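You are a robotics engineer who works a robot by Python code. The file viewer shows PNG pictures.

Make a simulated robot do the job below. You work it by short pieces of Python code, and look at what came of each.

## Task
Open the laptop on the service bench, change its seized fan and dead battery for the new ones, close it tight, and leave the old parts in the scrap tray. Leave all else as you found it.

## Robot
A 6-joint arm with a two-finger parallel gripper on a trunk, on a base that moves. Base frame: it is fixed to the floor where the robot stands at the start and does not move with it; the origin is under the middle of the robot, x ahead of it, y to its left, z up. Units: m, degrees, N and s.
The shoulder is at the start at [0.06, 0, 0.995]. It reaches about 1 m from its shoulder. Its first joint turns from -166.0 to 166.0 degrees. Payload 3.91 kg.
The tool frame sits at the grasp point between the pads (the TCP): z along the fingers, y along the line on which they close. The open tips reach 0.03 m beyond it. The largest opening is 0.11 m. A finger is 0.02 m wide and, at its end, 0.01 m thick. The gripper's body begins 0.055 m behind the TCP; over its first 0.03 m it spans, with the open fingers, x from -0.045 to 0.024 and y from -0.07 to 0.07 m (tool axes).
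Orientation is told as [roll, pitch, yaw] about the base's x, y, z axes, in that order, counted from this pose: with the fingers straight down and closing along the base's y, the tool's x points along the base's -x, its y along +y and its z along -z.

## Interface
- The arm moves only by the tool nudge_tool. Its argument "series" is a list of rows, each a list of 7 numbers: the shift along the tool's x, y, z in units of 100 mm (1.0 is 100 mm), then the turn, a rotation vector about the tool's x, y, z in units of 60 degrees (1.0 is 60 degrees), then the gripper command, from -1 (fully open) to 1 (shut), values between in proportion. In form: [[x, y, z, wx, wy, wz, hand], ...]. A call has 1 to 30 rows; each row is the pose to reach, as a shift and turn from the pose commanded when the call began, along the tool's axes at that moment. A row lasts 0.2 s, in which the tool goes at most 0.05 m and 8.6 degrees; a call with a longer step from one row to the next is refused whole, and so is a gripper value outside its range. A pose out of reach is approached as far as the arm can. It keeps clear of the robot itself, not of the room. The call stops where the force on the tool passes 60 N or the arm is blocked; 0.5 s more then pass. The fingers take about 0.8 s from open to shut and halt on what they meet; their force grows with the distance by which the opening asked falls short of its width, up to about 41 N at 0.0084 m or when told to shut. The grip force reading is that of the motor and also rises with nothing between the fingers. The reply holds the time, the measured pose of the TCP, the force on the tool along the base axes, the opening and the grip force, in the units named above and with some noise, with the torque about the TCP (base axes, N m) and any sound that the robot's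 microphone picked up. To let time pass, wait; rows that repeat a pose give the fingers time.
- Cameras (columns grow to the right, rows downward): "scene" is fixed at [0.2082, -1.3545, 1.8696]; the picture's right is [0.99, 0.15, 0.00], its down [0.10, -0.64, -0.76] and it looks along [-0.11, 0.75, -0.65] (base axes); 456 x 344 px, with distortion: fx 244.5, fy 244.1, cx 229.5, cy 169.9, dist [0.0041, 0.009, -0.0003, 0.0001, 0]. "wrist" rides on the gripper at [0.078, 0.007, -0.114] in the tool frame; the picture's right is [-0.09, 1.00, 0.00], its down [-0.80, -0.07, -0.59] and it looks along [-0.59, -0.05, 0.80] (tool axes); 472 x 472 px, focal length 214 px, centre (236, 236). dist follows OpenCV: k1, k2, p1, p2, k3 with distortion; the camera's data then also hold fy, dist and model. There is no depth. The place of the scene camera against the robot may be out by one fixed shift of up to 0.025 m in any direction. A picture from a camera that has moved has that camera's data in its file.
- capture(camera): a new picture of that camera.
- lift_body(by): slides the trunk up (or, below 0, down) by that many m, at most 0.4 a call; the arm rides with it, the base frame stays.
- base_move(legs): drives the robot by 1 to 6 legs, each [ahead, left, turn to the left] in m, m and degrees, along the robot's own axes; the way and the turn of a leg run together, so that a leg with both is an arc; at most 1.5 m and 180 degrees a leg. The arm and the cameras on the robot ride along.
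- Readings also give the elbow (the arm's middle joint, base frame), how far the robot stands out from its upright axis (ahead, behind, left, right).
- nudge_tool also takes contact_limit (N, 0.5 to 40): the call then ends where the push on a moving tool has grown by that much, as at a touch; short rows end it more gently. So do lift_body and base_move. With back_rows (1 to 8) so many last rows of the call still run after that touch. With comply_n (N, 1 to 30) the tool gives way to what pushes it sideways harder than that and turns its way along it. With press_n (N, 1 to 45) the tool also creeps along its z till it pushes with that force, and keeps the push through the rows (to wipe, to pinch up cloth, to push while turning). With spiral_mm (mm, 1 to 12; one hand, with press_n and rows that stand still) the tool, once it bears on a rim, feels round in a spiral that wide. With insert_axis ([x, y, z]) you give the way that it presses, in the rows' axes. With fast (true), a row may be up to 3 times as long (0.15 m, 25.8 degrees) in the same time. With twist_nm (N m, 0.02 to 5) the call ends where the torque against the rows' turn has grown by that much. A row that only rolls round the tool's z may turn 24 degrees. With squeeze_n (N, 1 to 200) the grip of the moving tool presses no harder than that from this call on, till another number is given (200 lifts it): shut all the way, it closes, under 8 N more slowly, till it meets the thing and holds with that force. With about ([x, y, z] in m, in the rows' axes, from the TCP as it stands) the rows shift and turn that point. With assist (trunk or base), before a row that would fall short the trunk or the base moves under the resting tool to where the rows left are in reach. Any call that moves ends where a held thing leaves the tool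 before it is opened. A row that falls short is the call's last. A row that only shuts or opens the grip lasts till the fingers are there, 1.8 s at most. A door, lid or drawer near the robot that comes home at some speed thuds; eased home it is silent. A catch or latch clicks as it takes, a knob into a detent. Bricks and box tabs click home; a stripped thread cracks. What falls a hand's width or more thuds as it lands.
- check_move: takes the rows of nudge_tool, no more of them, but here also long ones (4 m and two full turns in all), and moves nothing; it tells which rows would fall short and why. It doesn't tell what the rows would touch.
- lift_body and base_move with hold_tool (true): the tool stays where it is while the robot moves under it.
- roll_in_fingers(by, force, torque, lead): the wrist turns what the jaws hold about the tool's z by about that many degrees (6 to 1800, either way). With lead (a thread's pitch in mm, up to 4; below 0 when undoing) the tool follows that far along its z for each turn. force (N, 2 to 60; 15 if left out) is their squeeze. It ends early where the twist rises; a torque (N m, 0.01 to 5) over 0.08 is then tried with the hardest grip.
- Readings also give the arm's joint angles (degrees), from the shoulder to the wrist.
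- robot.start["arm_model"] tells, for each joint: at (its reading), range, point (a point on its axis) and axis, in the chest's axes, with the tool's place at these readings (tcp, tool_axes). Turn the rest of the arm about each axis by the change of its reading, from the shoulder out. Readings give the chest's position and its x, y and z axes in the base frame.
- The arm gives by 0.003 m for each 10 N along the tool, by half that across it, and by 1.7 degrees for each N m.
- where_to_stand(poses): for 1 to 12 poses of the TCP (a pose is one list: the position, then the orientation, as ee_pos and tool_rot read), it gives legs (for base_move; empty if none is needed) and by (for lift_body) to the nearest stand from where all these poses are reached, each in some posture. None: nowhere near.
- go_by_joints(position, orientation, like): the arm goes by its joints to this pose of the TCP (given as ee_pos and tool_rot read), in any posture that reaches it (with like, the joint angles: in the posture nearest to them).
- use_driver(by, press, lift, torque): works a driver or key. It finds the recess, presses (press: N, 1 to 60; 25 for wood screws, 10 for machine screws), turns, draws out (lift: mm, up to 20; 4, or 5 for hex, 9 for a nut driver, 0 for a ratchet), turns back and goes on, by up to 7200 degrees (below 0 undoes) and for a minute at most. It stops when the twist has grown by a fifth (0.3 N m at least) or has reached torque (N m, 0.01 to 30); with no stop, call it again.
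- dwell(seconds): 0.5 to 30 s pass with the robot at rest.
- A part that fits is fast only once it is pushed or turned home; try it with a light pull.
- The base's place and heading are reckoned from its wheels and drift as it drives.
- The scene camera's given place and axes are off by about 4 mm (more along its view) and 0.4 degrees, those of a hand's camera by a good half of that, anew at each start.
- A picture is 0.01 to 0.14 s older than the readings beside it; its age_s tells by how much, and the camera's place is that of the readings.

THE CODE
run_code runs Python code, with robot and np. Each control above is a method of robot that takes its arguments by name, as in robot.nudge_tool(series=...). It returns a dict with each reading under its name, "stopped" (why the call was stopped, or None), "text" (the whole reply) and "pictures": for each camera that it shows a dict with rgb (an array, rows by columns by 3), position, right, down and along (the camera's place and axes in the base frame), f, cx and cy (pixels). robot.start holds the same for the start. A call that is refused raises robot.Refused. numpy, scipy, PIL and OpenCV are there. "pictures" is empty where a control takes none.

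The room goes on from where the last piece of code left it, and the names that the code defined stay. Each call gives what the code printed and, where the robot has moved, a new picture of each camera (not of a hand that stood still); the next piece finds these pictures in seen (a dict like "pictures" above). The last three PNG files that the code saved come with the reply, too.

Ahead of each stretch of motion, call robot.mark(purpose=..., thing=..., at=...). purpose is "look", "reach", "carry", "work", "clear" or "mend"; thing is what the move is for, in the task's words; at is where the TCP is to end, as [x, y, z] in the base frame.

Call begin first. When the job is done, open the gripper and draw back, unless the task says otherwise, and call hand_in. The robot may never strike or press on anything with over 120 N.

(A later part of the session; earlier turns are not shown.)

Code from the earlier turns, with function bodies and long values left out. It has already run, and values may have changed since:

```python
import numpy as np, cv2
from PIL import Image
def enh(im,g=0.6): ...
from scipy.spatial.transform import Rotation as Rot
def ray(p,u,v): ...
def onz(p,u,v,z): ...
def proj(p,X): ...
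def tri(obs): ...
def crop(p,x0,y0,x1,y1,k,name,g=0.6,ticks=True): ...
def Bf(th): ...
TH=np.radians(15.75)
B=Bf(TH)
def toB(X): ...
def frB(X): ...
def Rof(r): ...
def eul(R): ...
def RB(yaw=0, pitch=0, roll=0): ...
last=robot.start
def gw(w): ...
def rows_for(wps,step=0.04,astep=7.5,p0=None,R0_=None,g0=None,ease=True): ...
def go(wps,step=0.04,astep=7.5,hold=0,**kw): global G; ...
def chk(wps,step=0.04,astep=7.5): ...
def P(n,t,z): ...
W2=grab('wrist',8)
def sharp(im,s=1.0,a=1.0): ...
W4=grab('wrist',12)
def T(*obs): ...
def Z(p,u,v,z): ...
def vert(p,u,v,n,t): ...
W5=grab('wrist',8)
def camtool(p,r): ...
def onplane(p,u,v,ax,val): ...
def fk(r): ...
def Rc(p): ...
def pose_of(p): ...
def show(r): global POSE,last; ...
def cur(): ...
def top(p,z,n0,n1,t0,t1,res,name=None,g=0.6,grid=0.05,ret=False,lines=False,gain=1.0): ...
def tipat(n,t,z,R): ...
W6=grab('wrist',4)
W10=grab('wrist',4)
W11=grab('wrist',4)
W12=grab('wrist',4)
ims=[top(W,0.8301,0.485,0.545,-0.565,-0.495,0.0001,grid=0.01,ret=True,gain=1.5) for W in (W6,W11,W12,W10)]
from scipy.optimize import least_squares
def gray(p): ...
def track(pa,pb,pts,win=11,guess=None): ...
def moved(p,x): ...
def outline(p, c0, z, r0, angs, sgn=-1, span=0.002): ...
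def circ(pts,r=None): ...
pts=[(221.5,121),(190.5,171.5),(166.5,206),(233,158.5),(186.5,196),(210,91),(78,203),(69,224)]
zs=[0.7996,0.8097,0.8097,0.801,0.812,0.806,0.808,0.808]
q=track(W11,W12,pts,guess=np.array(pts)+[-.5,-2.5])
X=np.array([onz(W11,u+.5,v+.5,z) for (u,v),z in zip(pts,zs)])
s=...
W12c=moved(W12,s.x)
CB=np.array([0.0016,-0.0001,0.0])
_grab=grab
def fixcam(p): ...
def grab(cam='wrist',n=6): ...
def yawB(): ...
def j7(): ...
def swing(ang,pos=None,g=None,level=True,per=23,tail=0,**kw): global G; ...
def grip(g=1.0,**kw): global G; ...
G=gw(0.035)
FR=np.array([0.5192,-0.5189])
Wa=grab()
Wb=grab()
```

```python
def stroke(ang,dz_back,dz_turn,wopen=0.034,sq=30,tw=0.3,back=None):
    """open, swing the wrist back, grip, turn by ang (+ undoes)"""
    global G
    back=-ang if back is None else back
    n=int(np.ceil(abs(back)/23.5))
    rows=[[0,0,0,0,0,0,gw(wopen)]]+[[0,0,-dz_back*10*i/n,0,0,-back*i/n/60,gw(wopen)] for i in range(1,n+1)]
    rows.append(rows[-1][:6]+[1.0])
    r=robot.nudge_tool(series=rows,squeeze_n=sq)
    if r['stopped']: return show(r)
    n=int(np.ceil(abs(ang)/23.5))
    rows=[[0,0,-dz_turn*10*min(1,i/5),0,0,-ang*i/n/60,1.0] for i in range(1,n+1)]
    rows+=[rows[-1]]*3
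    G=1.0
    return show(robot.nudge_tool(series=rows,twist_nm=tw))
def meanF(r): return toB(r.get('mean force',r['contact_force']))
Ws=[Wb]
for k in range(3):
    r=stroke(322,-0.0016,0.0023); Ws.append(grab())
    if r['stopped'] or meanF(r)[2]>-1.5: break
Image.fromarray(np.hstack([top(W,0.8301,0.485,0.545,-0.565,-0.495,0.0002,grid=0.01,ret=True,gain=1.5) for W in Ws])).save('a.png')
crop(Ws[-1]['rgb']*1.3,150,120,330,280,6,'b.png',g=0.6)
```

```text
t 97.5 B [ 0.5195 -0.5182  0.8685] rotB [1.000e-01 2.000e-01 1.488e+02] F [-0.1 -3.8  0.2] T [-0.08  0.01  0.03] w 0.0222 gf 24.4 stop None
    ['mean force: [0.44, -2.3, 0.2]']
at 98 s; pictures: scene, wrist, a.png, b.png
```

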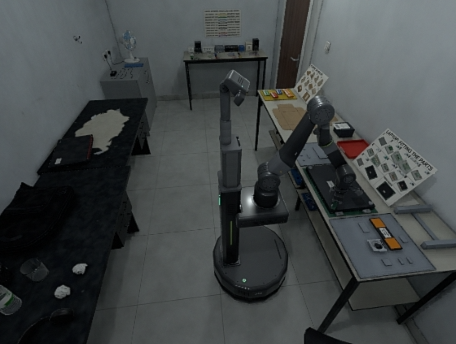

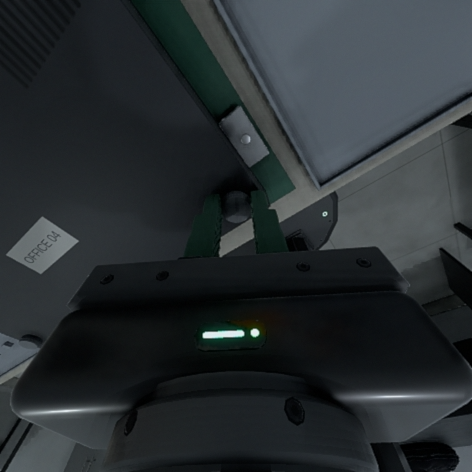

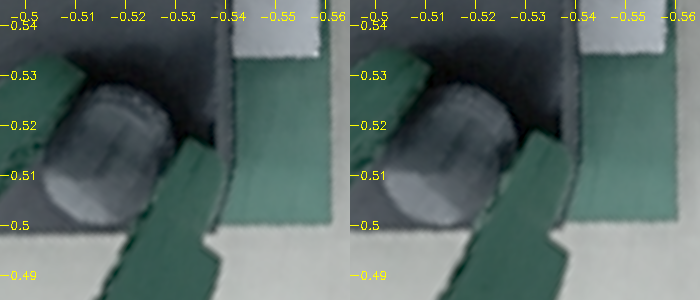

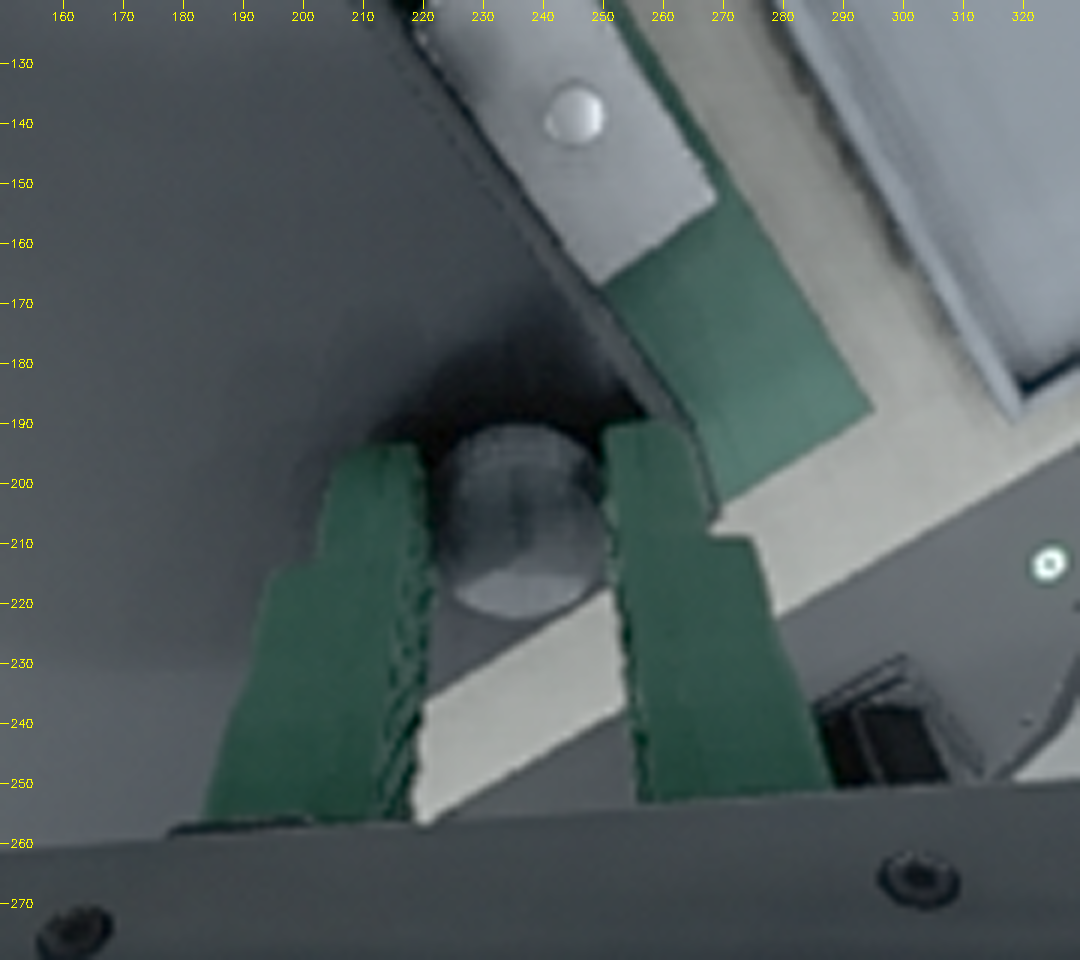

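```python
p,R=cur()
robot.mark(purpose='carry',thing='front right cover screw',at=list(p+[0,0,0.035]))
r=go([(p+[0,0,0.012],R,None,0.004),(p+[0,0,0.035],R,None,0.012)],contact_limit=6)
Wc=grab(); crop(Wc['rgb']*1.5,150,120,330,280,7,'a.png',g=0.55)
crop(grab('scene',8),310,170,380,230,12,'b.png')
```

```text
t 99.5 B [ 0.5187 -0.5205  0.9031] rotB [1.000e-01 1.000e-01 1.486e+02] F [-1.  -0.  -0.7] T [-0.01  0.    0.  ] w 0.0222 gf 24.5 stop None
at 100 s; pictures: scene, wrist, a.png, b.png
```

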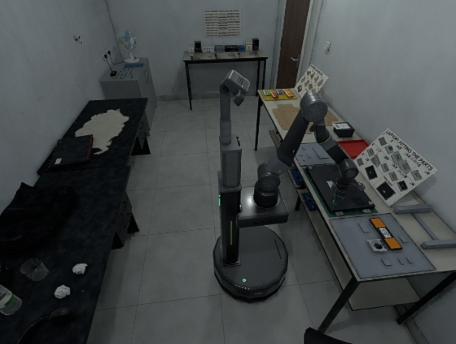

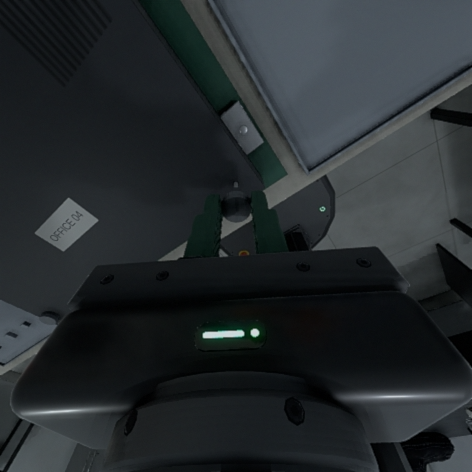

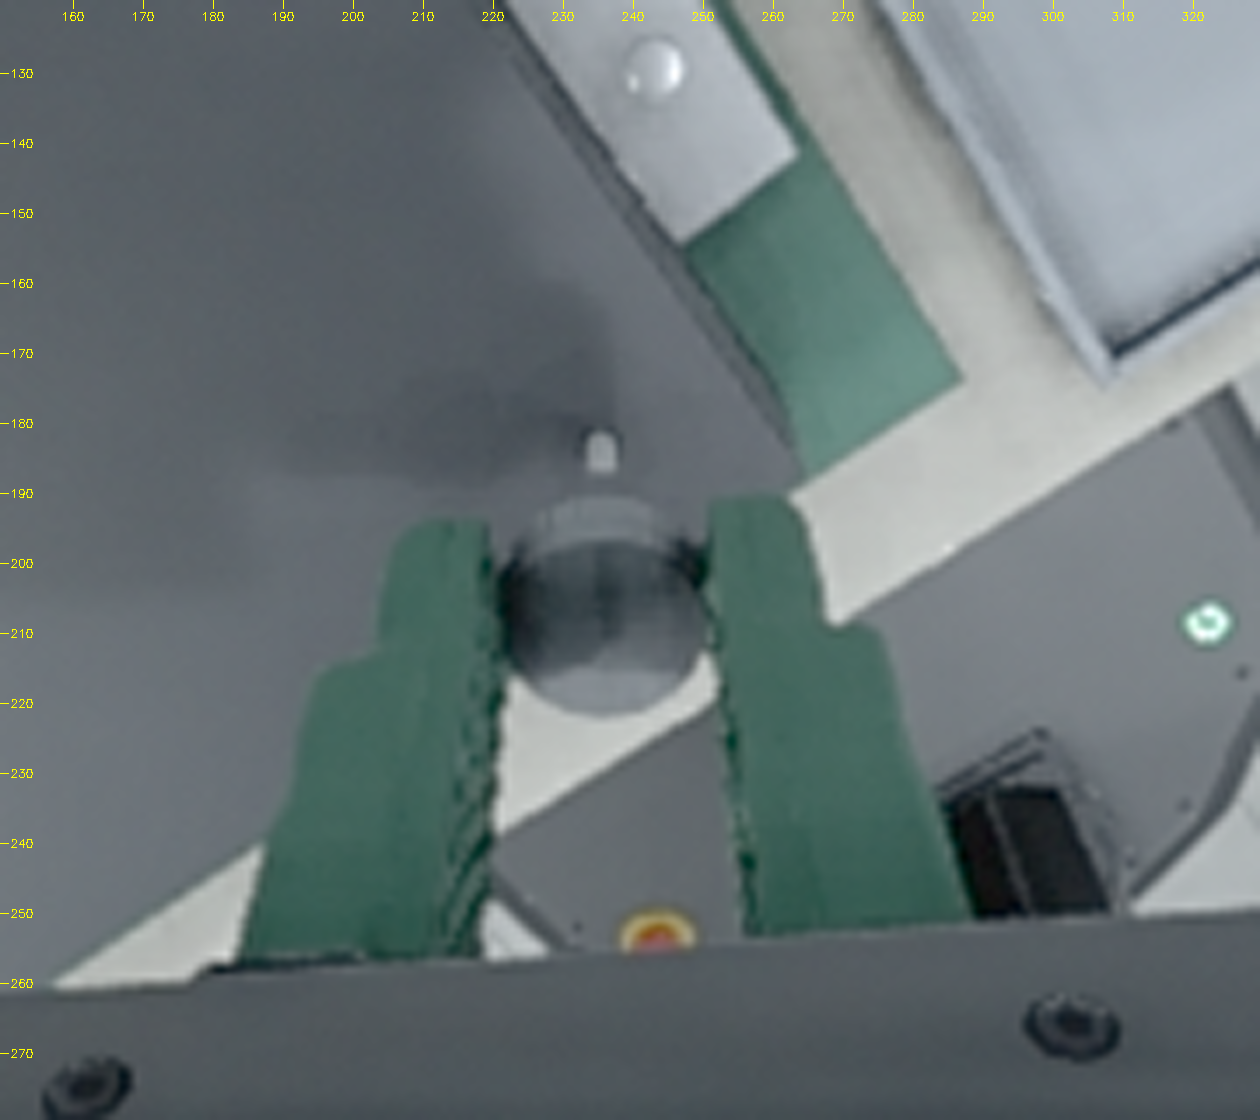

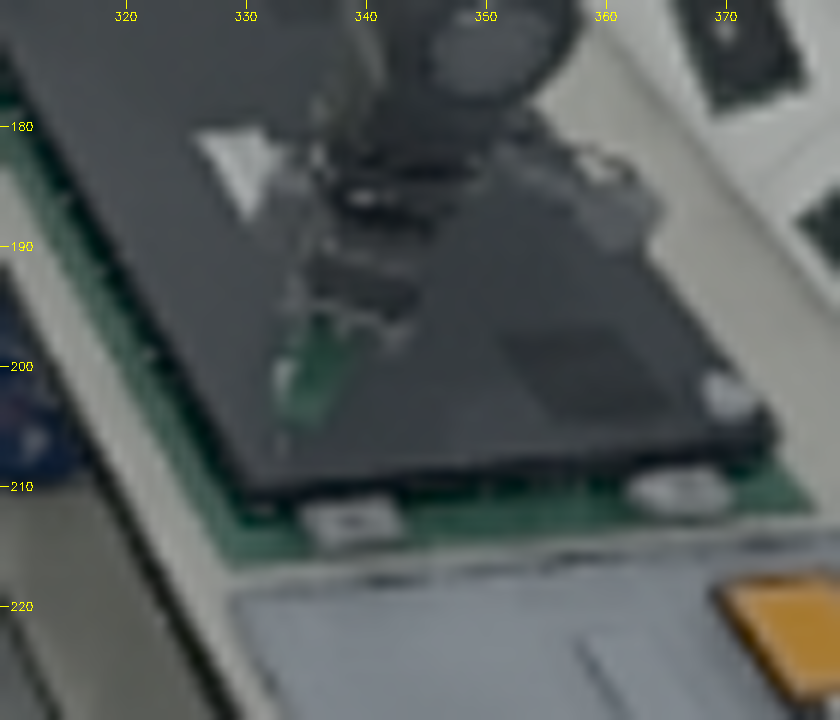

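```python
def path(pts,step=0.045,per=22,tail=0,**kw):
    """pts: (pos, cumulative turn about the vertical in deg, grip or None[, step]); pure rolls of the upright tool"""
    global G
    p0,R=cur(); rows=[];pp,ap,g=p0,0.0,G
    for w in pts:
        p,a=np.asarray(w[0],float),w[1]; g=g if len(w)<3 or w[2] is None else w[2]
        st=w[3] if len(w)>3 else step
        n=int(max(1,np.ceil(np.linalg.norm(p-pp)/st-1e-6),np.ceil(abs(a-ap)/per-1e-6)))
        for i in range(1,n+1):
            q=pp+(p-pp)*i/n; b=ap+(a-ap)*i/n
            rows.append([float(x) for x in (*(np.array(RZ(R)).T@(q-p0)*10),0,0,-b/60,g)])
        pp,ap=p,a
    rows+=[rows[-1]]*tail
    assert len(rows)<=30,len(rows)
    r=robot.nudge_tool(series=rows,**kw); G=g
    return show(r)
def RZ(R):
    # the commanded frame is upright if the reading is within noise of it
    e=eul(B.T@R)
    return RB(e[2],0) if max(abs(e[0]),abs(e[1]))<0.35 else R
print(T((W4,203.5,122.6),(W5,190,100.5)))
NUT={}
tg=(0.52,-0.625)
robot.mark(purpose='carry',thing='front right cover nut',at=list(P(*tg,0.836)))
r=path([(P(0.52,-0.60,0.895),-110),(P(*tg,0.852),-148.6)])
r=path([(P(*tg,0.830),0)],step=0.005,contact_limit=3)
Wd=grab()
```

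```text
[ 0.4746 -0.5795  0.8018] [[np.float64(-0.8), np.float64(0.2)], [np.float64(0.9), np.float64(-0.2)]]
[ 0.47462334 -0.5795106   0.80178062]
Traceback (most recent call last):
  File "code28", line 26, in <module>
    r=path([(P(0.52,-0.60,0.895),-110),(P(*tg,0.852),-148.6)])
  File "code28", line 16, in path
    r=robot.nudge_tool(series=rows,**kw); G=g
Refused: row 1 steps farther than a row can; nothing moved
at 100 s; pictures: scene, wrist
```

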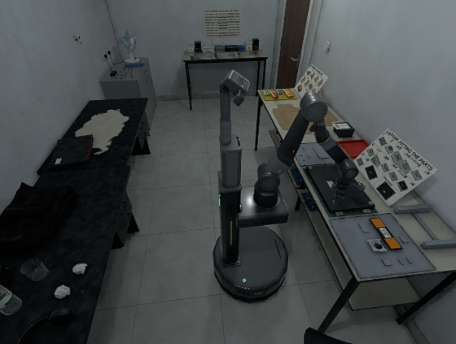

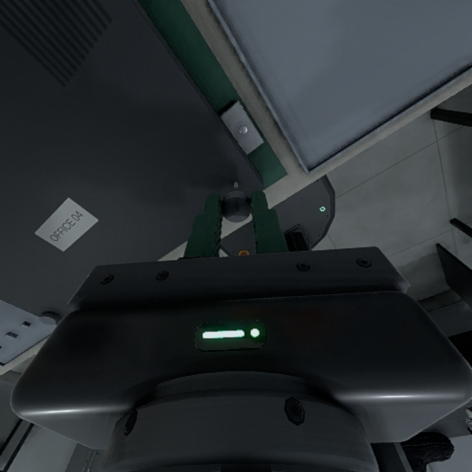

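```python
r=path([(P(0.52,-0.60,0.895),-110),(P(*tg,0.852),-148.6)],per=8.4)
r=path([(P(*tg,0.830),0)],step=0.005,contact_limit=3)
Wd=grab()
```

```text
t 103.9 B [ 0.5223 -0.6226  0.8519] rotB [-0.1  0.1 -0.3] F [-0.2  0.4 -0.7] T [-0.02 -0.   -0.04] w 0.0222 gf 24.5 stop None
t 105.5 B [ 0.5192 -0.6257  0.835 ] rotB [-0.1 -0.1 -0.1] F [-0.3 -0.8 -0.8] T [-0.   -0.01  0.04] w 0.0222 gf 24.8 stop stopped in row 5: the force on the tool changed by as much as was asked; the commanded pose now lies on the row's line, as far along as the tool got
    ["stopped in row 5: the force on the tool changed by as much as was asked; the commanded pose now lies on the row's line, as far along as the tool got"]
at 106 s; pictures: scene, wrist
```

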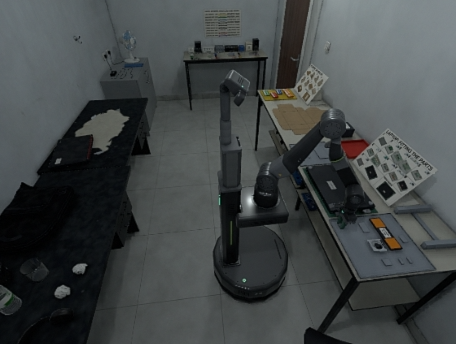

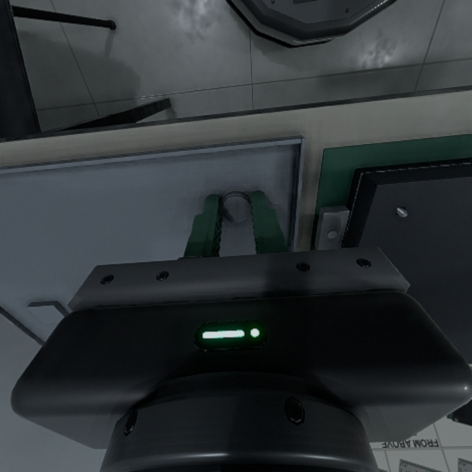

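```python
NUT['FR']=toB(cur()[0])
W2f=fixcam(W2)
print(Z(W2f,354.7,190.5,0.8387),Z(W2f,77.3,32.5,0.8387),Z(W2f,364.5,199,0.8301),Z(W2f,55.3,11.8,0.8301),Z(W2f,170,215,0.8301),Z(W2f,415,8,0.8301))
p,R=cur()
BRg=(0.742,-0.517)
robot.mark(purpose='clear',thing='front right cover nut',at=list(p+[0,0,0.05]))
r=path([(p,0,gw(0.038)),(p+[0,0,0.055],0,None,0.03)])
robot.mark(purpose='reach',thing='back right cover nut',at=list(P(*BRg,0.864)))
r=path([(P(0.70,-0.535,0.905),-140),(P(*BRg,0.885),-168)],per=8.4)
We=grab(); print(j7())
crop(We['rgb']*1.5,0,0,472,300,3,'a.png',g=0.55)
top(We,0.8387,0.69,0.79,-0.58,-0.46,0.0001,'b.png',grid=0.01,gain=1.5)
```

```text
[ 0.73230556 -0.17976806  0.8387    ] [ 0.51962101 -0.51999336  0.8387    ] [ 0.75356427 -0.15524736  0.8301    ] [ 0.50070429 -0.53943705  0.8301    ] [ 0.75622832 -0.48535972  0.8301    ] [ 0.53158087 -0.16170358  0.8301    ]
t 107.0 B [ 0.519  -0.6262  0.8919] rotB [ 0.1  0.  -0.1] F [ 0.2  0.5 -0.4] T [-0.01 -0.01  0.  ] w 0.038 gf 0.0 stop None
t 111.7 B [ 0.7415 -0.5153  0.884 ] rotB [ 2.000e-01 -1.000e-01 -1.681e+02] F [ 0.1 -0.4 -0.4] T [ 0.02 -0.01 -0.01] w 0.038 gf 0.1 stop None
163.0
at 112 s; pictures: scene, wrist, a.png, b.png
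```

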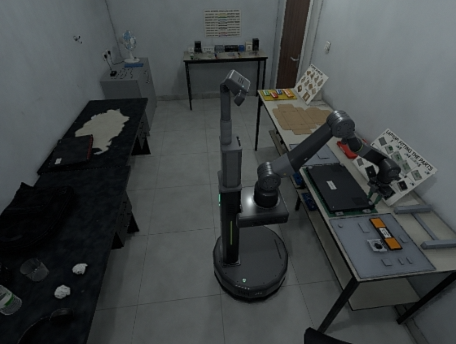

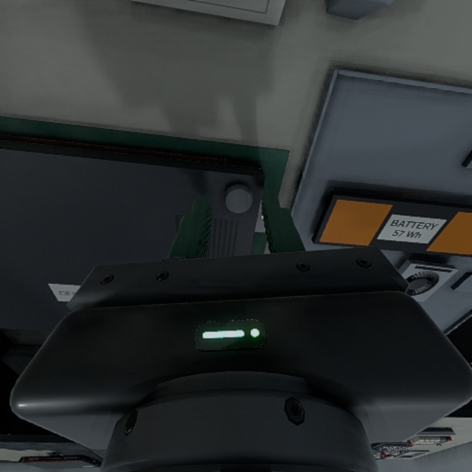

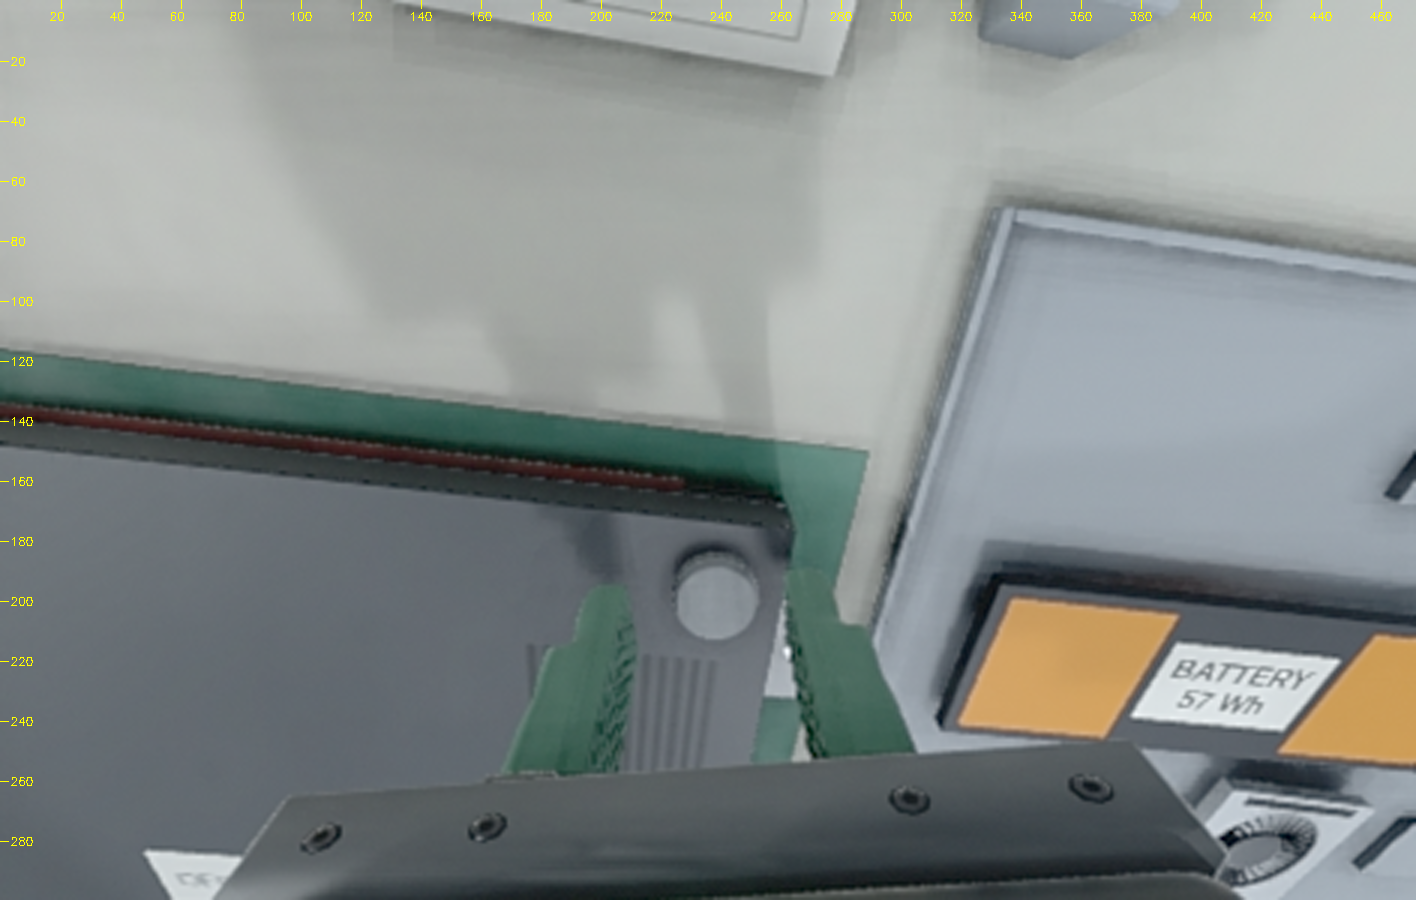

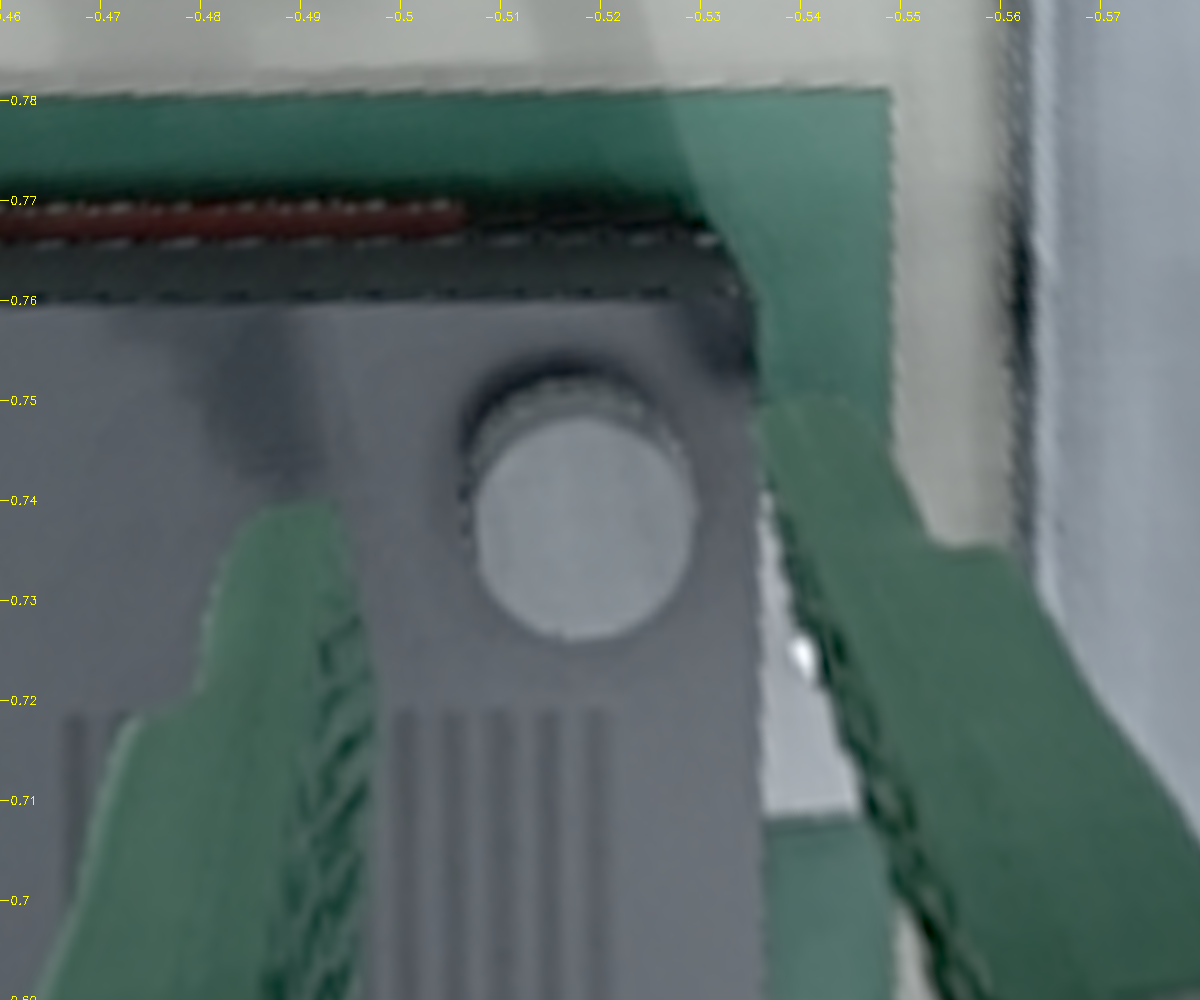

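```python
def findnut(W,c0,z=0.8387,r0=0.0113):
    c=np.array(c0,float)
    yaw=eul(B.T@pose_of(W)[1])[2]
    for span in (0.005,0.002,0.0012):
        x,e=circ(outline(W,c,z,r0,yaw+np.arange(-95,96,5),span=span),r0); c=x[:2]
    return c,e
def unscrew(c,ztop=0.8387,sq=30,wopen=0.034,maxs=6):
    r=path([(P(c[0],c[1],ztop+0.033+0.004),0),(P(c[0],c[1],ztop+0.033-0.0072),0,None,0.012)],contact_limit=6)
    if r['stopped']: return r
    r=grip(1.0,squeeze_n=sq)
    ang=min(322,j7()+163); n=int(np.ceil(ang/23.5))
    rows=[[0,0,-0.02*min(1,i/8),0,0,-ang*i/n/60,1.0] for i in range(1,n+1)]; rows+=[rows[-1]]*3
    r=show(robot.nudge_tool(series=rows,twist_nm=0.6))
    k=1
    while not r['stopped'] and meanF(r)[2]<-1.5 and k<maxs:
        r=stroke(322,-0.0016,0.0022,wopen=wopen,sq=sq); k+=1
    print('strokes',k)
    return r
c,e=findnut(We,(0.7372,-0.5185)); print(c,e); BR=c
robot.mark(purpose='work',thing='back right cover nut',at=list(P(*c,0.8645)))
r=unscrew(c)
Wf=grab(); crop(Wf['rgb']*1.5,150,120,330,280,6,'a.png',g=0.55)
```

```text
[ 0.73758771 -0.51815358] 0.000248687833048776
t 112.8 B [ 0.7365 -0.5192  0.8653] rotB [ 2.00e-01  1.00e-01 -1.68e+02] F [ 1.  -0.1 -0.6] T [0.01 0.04 0.  ] w 0.038 gf 0.0 stop None
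t 114.4 B [ 0.7356 -0.5189  0.8649] rotB [   0.     0.3 -167.9] F [0.5 2.7 0.3] T [ 0.17 -0.04  0.  ] w 0.0225 gf 24.4 stop None
    ['mean force: [-0.39, 1.72, 0.18]']
t 118.0 B [ 0.7357 -0.5174  0.8657] rotB [ -0.   -0.2 154.1] F [-1.2  2.4 -1. ] T [ 0.16 -0.03 -0.02] w 0.0222 gf 23.1 stop None
    ['mean force: [-2.38, 3.07, -0.82]']
strokes 1
at 118 s; pictures: scene, wrist, a.png
```

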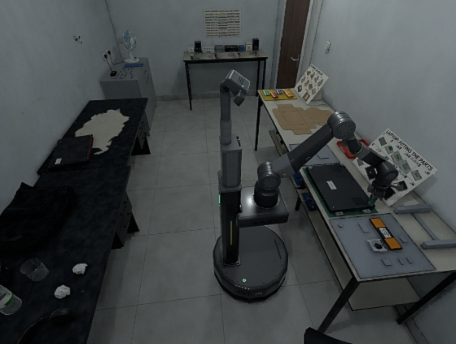

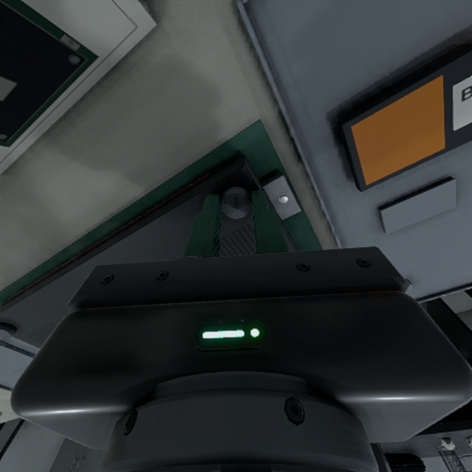

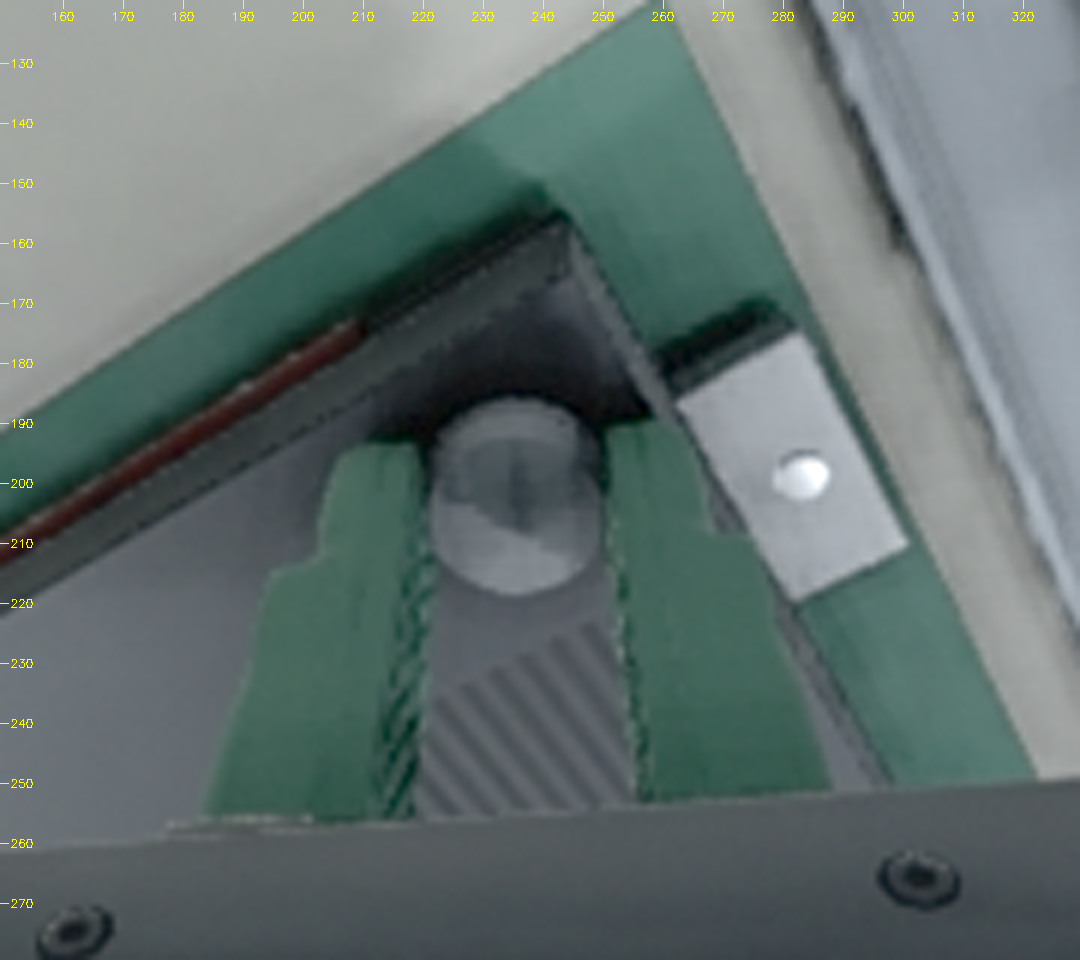

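```python
def stroke(ang,dback,dz_turn,wopen=0.034,sq=30,tw=0.3,back=None,tail=2):
    """open, swing the wrist back (shifting by dback, base frame), grip, turn by ang (+ undoes)"""
    global G
    back=-ang if back is None else back
    n=int(np.ceil(abs(back)/23.5)); s=cur()[1].T@np.asarray(dback,float)*10
    rows=[[0,0,0,0,0,0,gw(wopen)]]+[[*map(float,s*i/n),0,0,-back*i/n/60,gw(wopen)] for i in range(1,n+1)]
    rows.append(rows[-1][:6]+[1.0])
    r=robot.nudge_tool(series=rows,squeeze_n=sq)
    if r['stopped']: return show(r)
    n=int(np.ceil(abs(ang)/23.5))
    rows=[[0,0,-dz_turn*10*i/n,0,0,-ang*i/n/60,1.0] for i in range(1,n+1)]
    rows+=[rows[-1]]*tail
    G=1.0
    return show(robot.nudge_tool(series=rows,twist_nm=tw))
def offs(ztop):
    W=grab(n=3); p=toB(cur()[0]); c,e=findnut2(W,p[:2],ztop)
    return c-p[:2],e
def findnut2(W,c0,z,r0=0.0113):
    c=np.array(c0,float); yaw=eul(B.T@pose_of(W)[1])[2]
    for span in (0.004,0.002,0.0012):
        x,e=circ(outline(W,c,z,r0,yaw+np.arange(-45,46,5),span=span),r0); c=x[:2]
    return c,e
o,e=offs(0.8393); print(o,e)
d=frB([*np.clip(o+meanF(last)[:2]*0.00015,-0.003,0.003),-0.0012])
print(toB(d))
r=stroke(322,d,0.0007)
print(offs(0.840))
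for k in range(2):
    if r['stopped']: break
    r=stroke(322,[0,0,0],0.0007)
def tryout():
    p,R=cur()
    return path([(p+[0,0,0.008],0,None,0.004),(p+[0,0,0.03],0,None,0.012)],contact_limit=5)
if not r['stopped']: r=tryout()
Wf=grab(); crop(Wf['rgb']*1.5,150,120,330,280,6,'a.png',g=0.55)
```

```text
[-0.03653757  0.01449917] 0.000735047848250735
[-0.003   0.003  -0.0012]
t 126.6 B [ 0.7378 -0.5165  0.8661] rotB [-1.000e-01  7.000e-01  1.536e+02] F [ 7.5 -2.4  0.1] T [ 0.04 -0.23  0.02] w 0.0222 gf 22.1 stop None
    ['mean force: [8.04, -1.15, 0.27]']
(array([-0.03647774,  0.01679821]), np.float64(0.0019426776426240504))
t 135.7 B [ 0.7364 -0.5173  0.8656] rotB [-1.000e-01  5.000e-01  1.539e+02] F [ 4.6 -2.8 -0.7] T [ 0.05 -0.23 -0.03] w 0.0222 gf 24.1 stop None
    ['mean force: [5.85, -0.07, -0.45]']
t 143.9 B [ 0.7362 -0.5171  0.8661] rotB [-1.000e-01  5.000e-01  1.536e+02] F [ 4.7 -1.5  0.1] T [ 0.15 -0.22  0.  ] w 0.022 gf 26.0 stop None
    ['mean force: [5.06, 0.18, 0.34]']
t 144.9 B [ 0.7358 -0.5169  0.8674] rotB [  0.    0.6 153.7] F [ 4.2  0.5 -0.5] T [-0.03 -0.06  0.02] w 0.022 gf 26.0 stop stopped in row 2: the force on the tool changed by as much as was asked; the commanded pose now lies on the row's line, as far along as the tool got
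    ["stopped in row 2: the force on the tool changed by as much as was asked; the commanded pose now lies on the row's line, as far along as the tool got"]
at 145 s; pictures: scene, wrist, a.png
```

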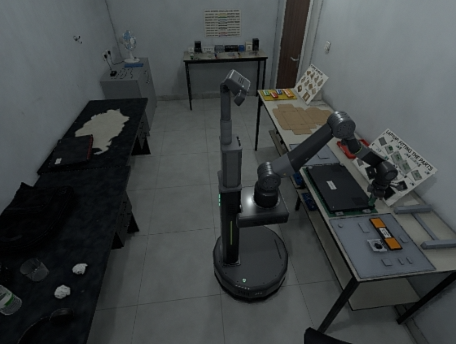

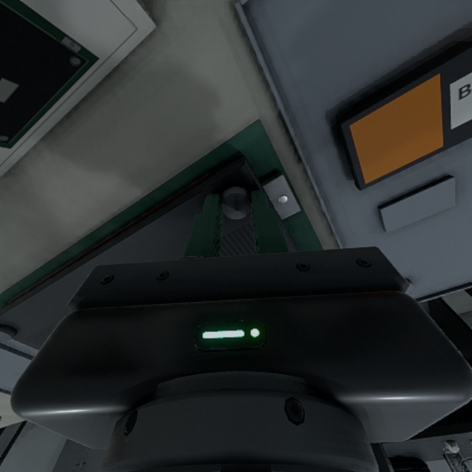

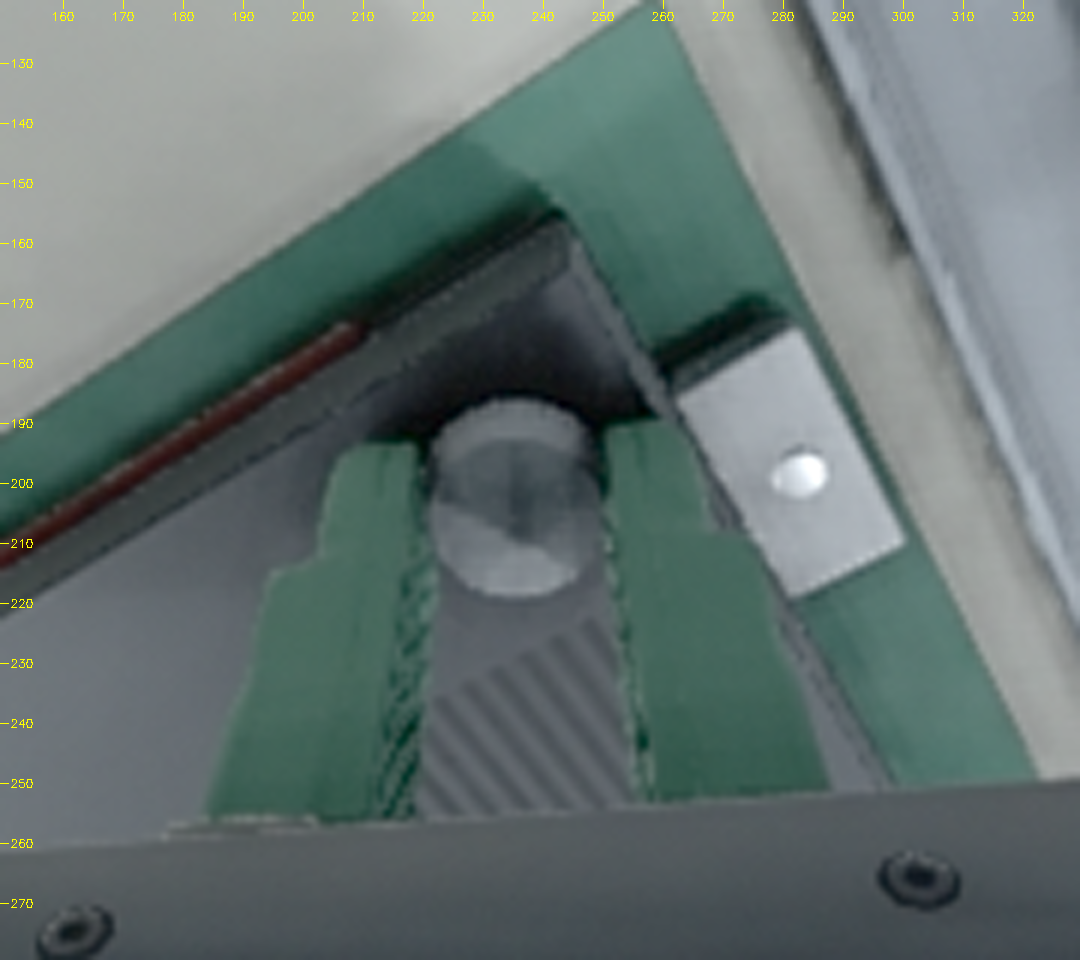

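```python
def recentre(c,gain=0.7,dz=0.0):
    p=toB(cur()[0]); e=np.asarray(c)-(p[:2]-meanF(last)[:2]*0.00017)
    return frB([*np.clip(gain*e,-0.0025,0.0025),dz])
d=recentre(BR,1.0,-0.0005); print(toB(d))
r=stroke(322,d,0.0007)
if not r['stopped']: r=tryout()
Wg=grab(); crop(Wg['rgb']*1.5,150,120,330,280,6,'a.png',g=0.55)
```

```text
[ 0.00248811 -0.00118186 -0.0005    ]
t 153.2 B [ 0.7369 -0.5181  0.8681] rotB [-1.00e-01  4.00e-01  1.54e+02] F [ 3.9 -0.2  0.3] T [ 0.02 -0.08  0.05] w 0.0221 gf 24.4 stop None
    ['mean force: [3.67, 0.18, -0.43]']
t 154.9 B [ 0.7381 -0.5181  0.8971] rotB [0.000e+00 1.000e-01 1.539e+02] F [0.2 0.5 0.1] T [ 0.    0.01 -0.01] w 0.0221 gf 23.8 stop None
at 155 s; pictures: scene, wrist, a.png
```

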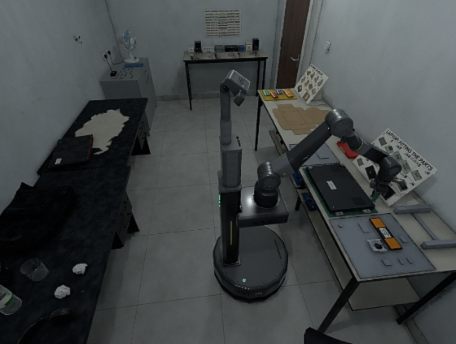

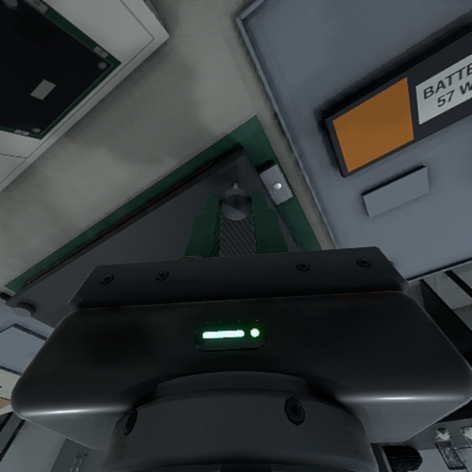

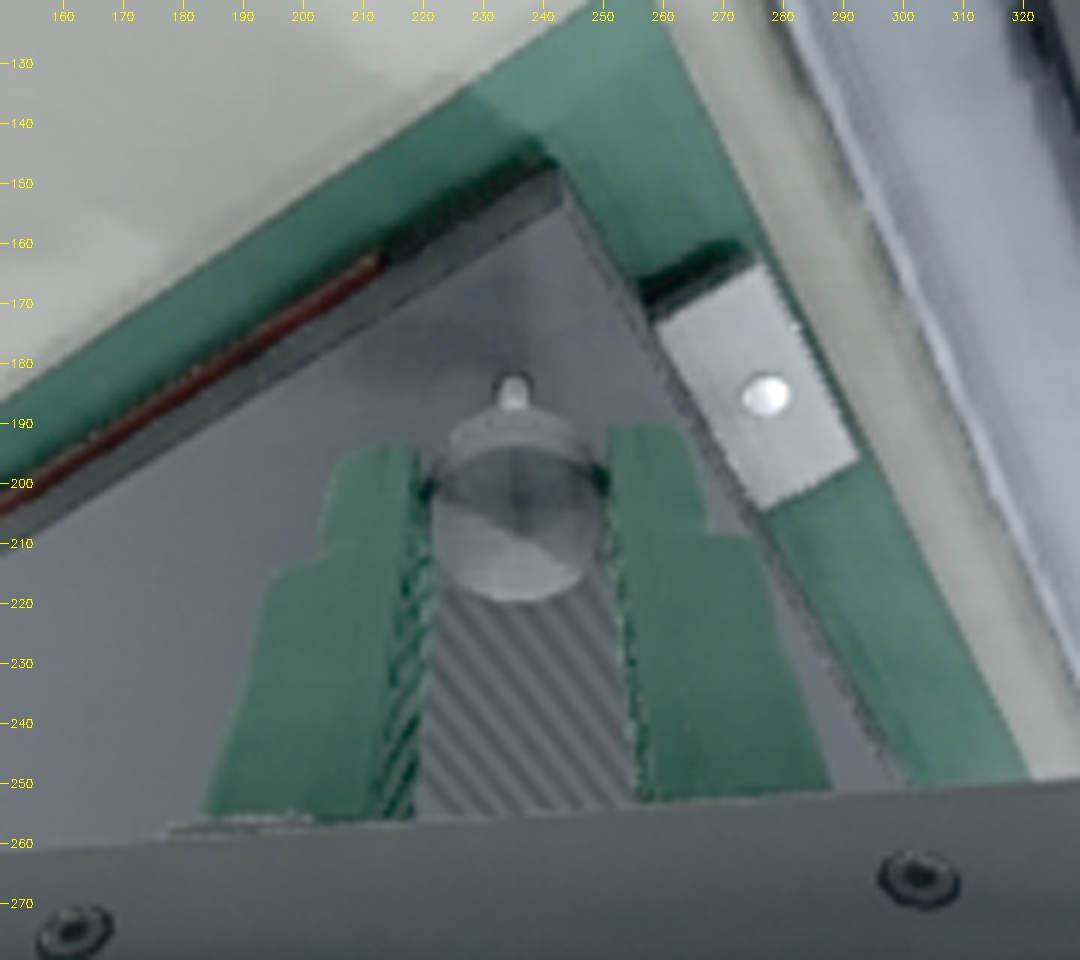

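```python
def wrap(a): return (a+180)%360-180
def yawU():
    # unwrapped yaw from the wrist joint
    y=yawB(); est=-j7()-last['joint angles'][0]+ (last['robot x, y, heading'][2]-np.degrees(TH))
    return y+360*np.round((est-y)/360)
def park(name,tg,via,zt=0.835,yaw=0,wrel=0.038,up=0.055):
    a=yaw-yawU()
    robot.mark(purpose='carry',thing=name,at=list(P(*tg,zt)))
    pts=[(P(*v),a*f) for v,f in via]+[(P(*tg,zt+0.014),a)]
    r=path(pts,per=8.4)
    r=path([(P(*tg,zt-0.005),0)],step=0.005,contact_limit=3)
    NUT[name]=toB(cur()[0]); p,R=cur()
    if not r['stopped']: print('NO TOUCH'); return False
    robot.mark(purpose='clear',thing=name,at=list(p+[0,0,up]))
    r=path([(p,0,gw(wrel)),(p+[0,0,up],0,None,0.03)])
    return True
ok=park('back right cover nut',(0.52,-0.68),[((0.55,-0.66,0.895),0.8)])
Wh=grab()
if ok:
    BLg=(0.734,-0.179)
    robot.mark(purpose='reach',thing='back left cover nut',at=list(P(*BLg,0.864)))
    a=-135-yawU()
    r=path([(P(0.715,-0.225,0.905),a*0.9),(P(*BLg,0.885),a)],per=8.4,tail=1)
    Wi=grab(); print(j7())
    crop(Wi['rgb']*1.5,0,0,472,300,3,'a.png',g=0.55)
    top(Wi,0.8387,0.69,0.79,-0.24,-0.12,0.0001,'b.png',grid=0.01,gain=1.5)
    print(findnut(Wi,BLg))
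```

```text
t 159.2 B [ 0.519  -0.6795  0.8477] rotB [-0.2  0.1 -0. ] F [ 0.9  0.1 -0.5] T [-0.   -0.01 -0.01] w 0.0221 gf 24.7 stop None
t 160.6 B [ 0.5203 -0.6803  0.8352] rotB [-0.1  0.1 -0. ] F [-0.1  1.1 -0.5] T [-0.   -0.01  0.02] w 0.0221 gf 23.5 stop stopped in row 4: the force on the tool changed by as much as was asked; the commanded pose now lies on the row's line, as far along as the tool got
    ["stopped in row 4: the force on the tool changed by as much as was asked; the commanded pose now lies on the row's line, as far along as the tool got"]
t 162.1 B [ 0.5192 -0.6801  0.8935] rotB [-0.1  0.1 -0.1] F [-0.4 -0.4  0.7] T [ 0.05 -0.02  0.01] w 0.0384 gf 0.1 stop None
t 166.8 B [ 0.7314 -0.1796  0.8831] rotB [ 5.000e-01 -1.000e-01 -1.352e+02] F [-0.8 -0.2  0.2] T [-0.03  0.03  0.01] w 0.0384 gf 0.0 stop None
162.3
(array([ 0.73377136, -0.17446108]), np.float64(0.00019775756958137863))
at 167 s; pictures: scene, wrist, a.png, b.png
```

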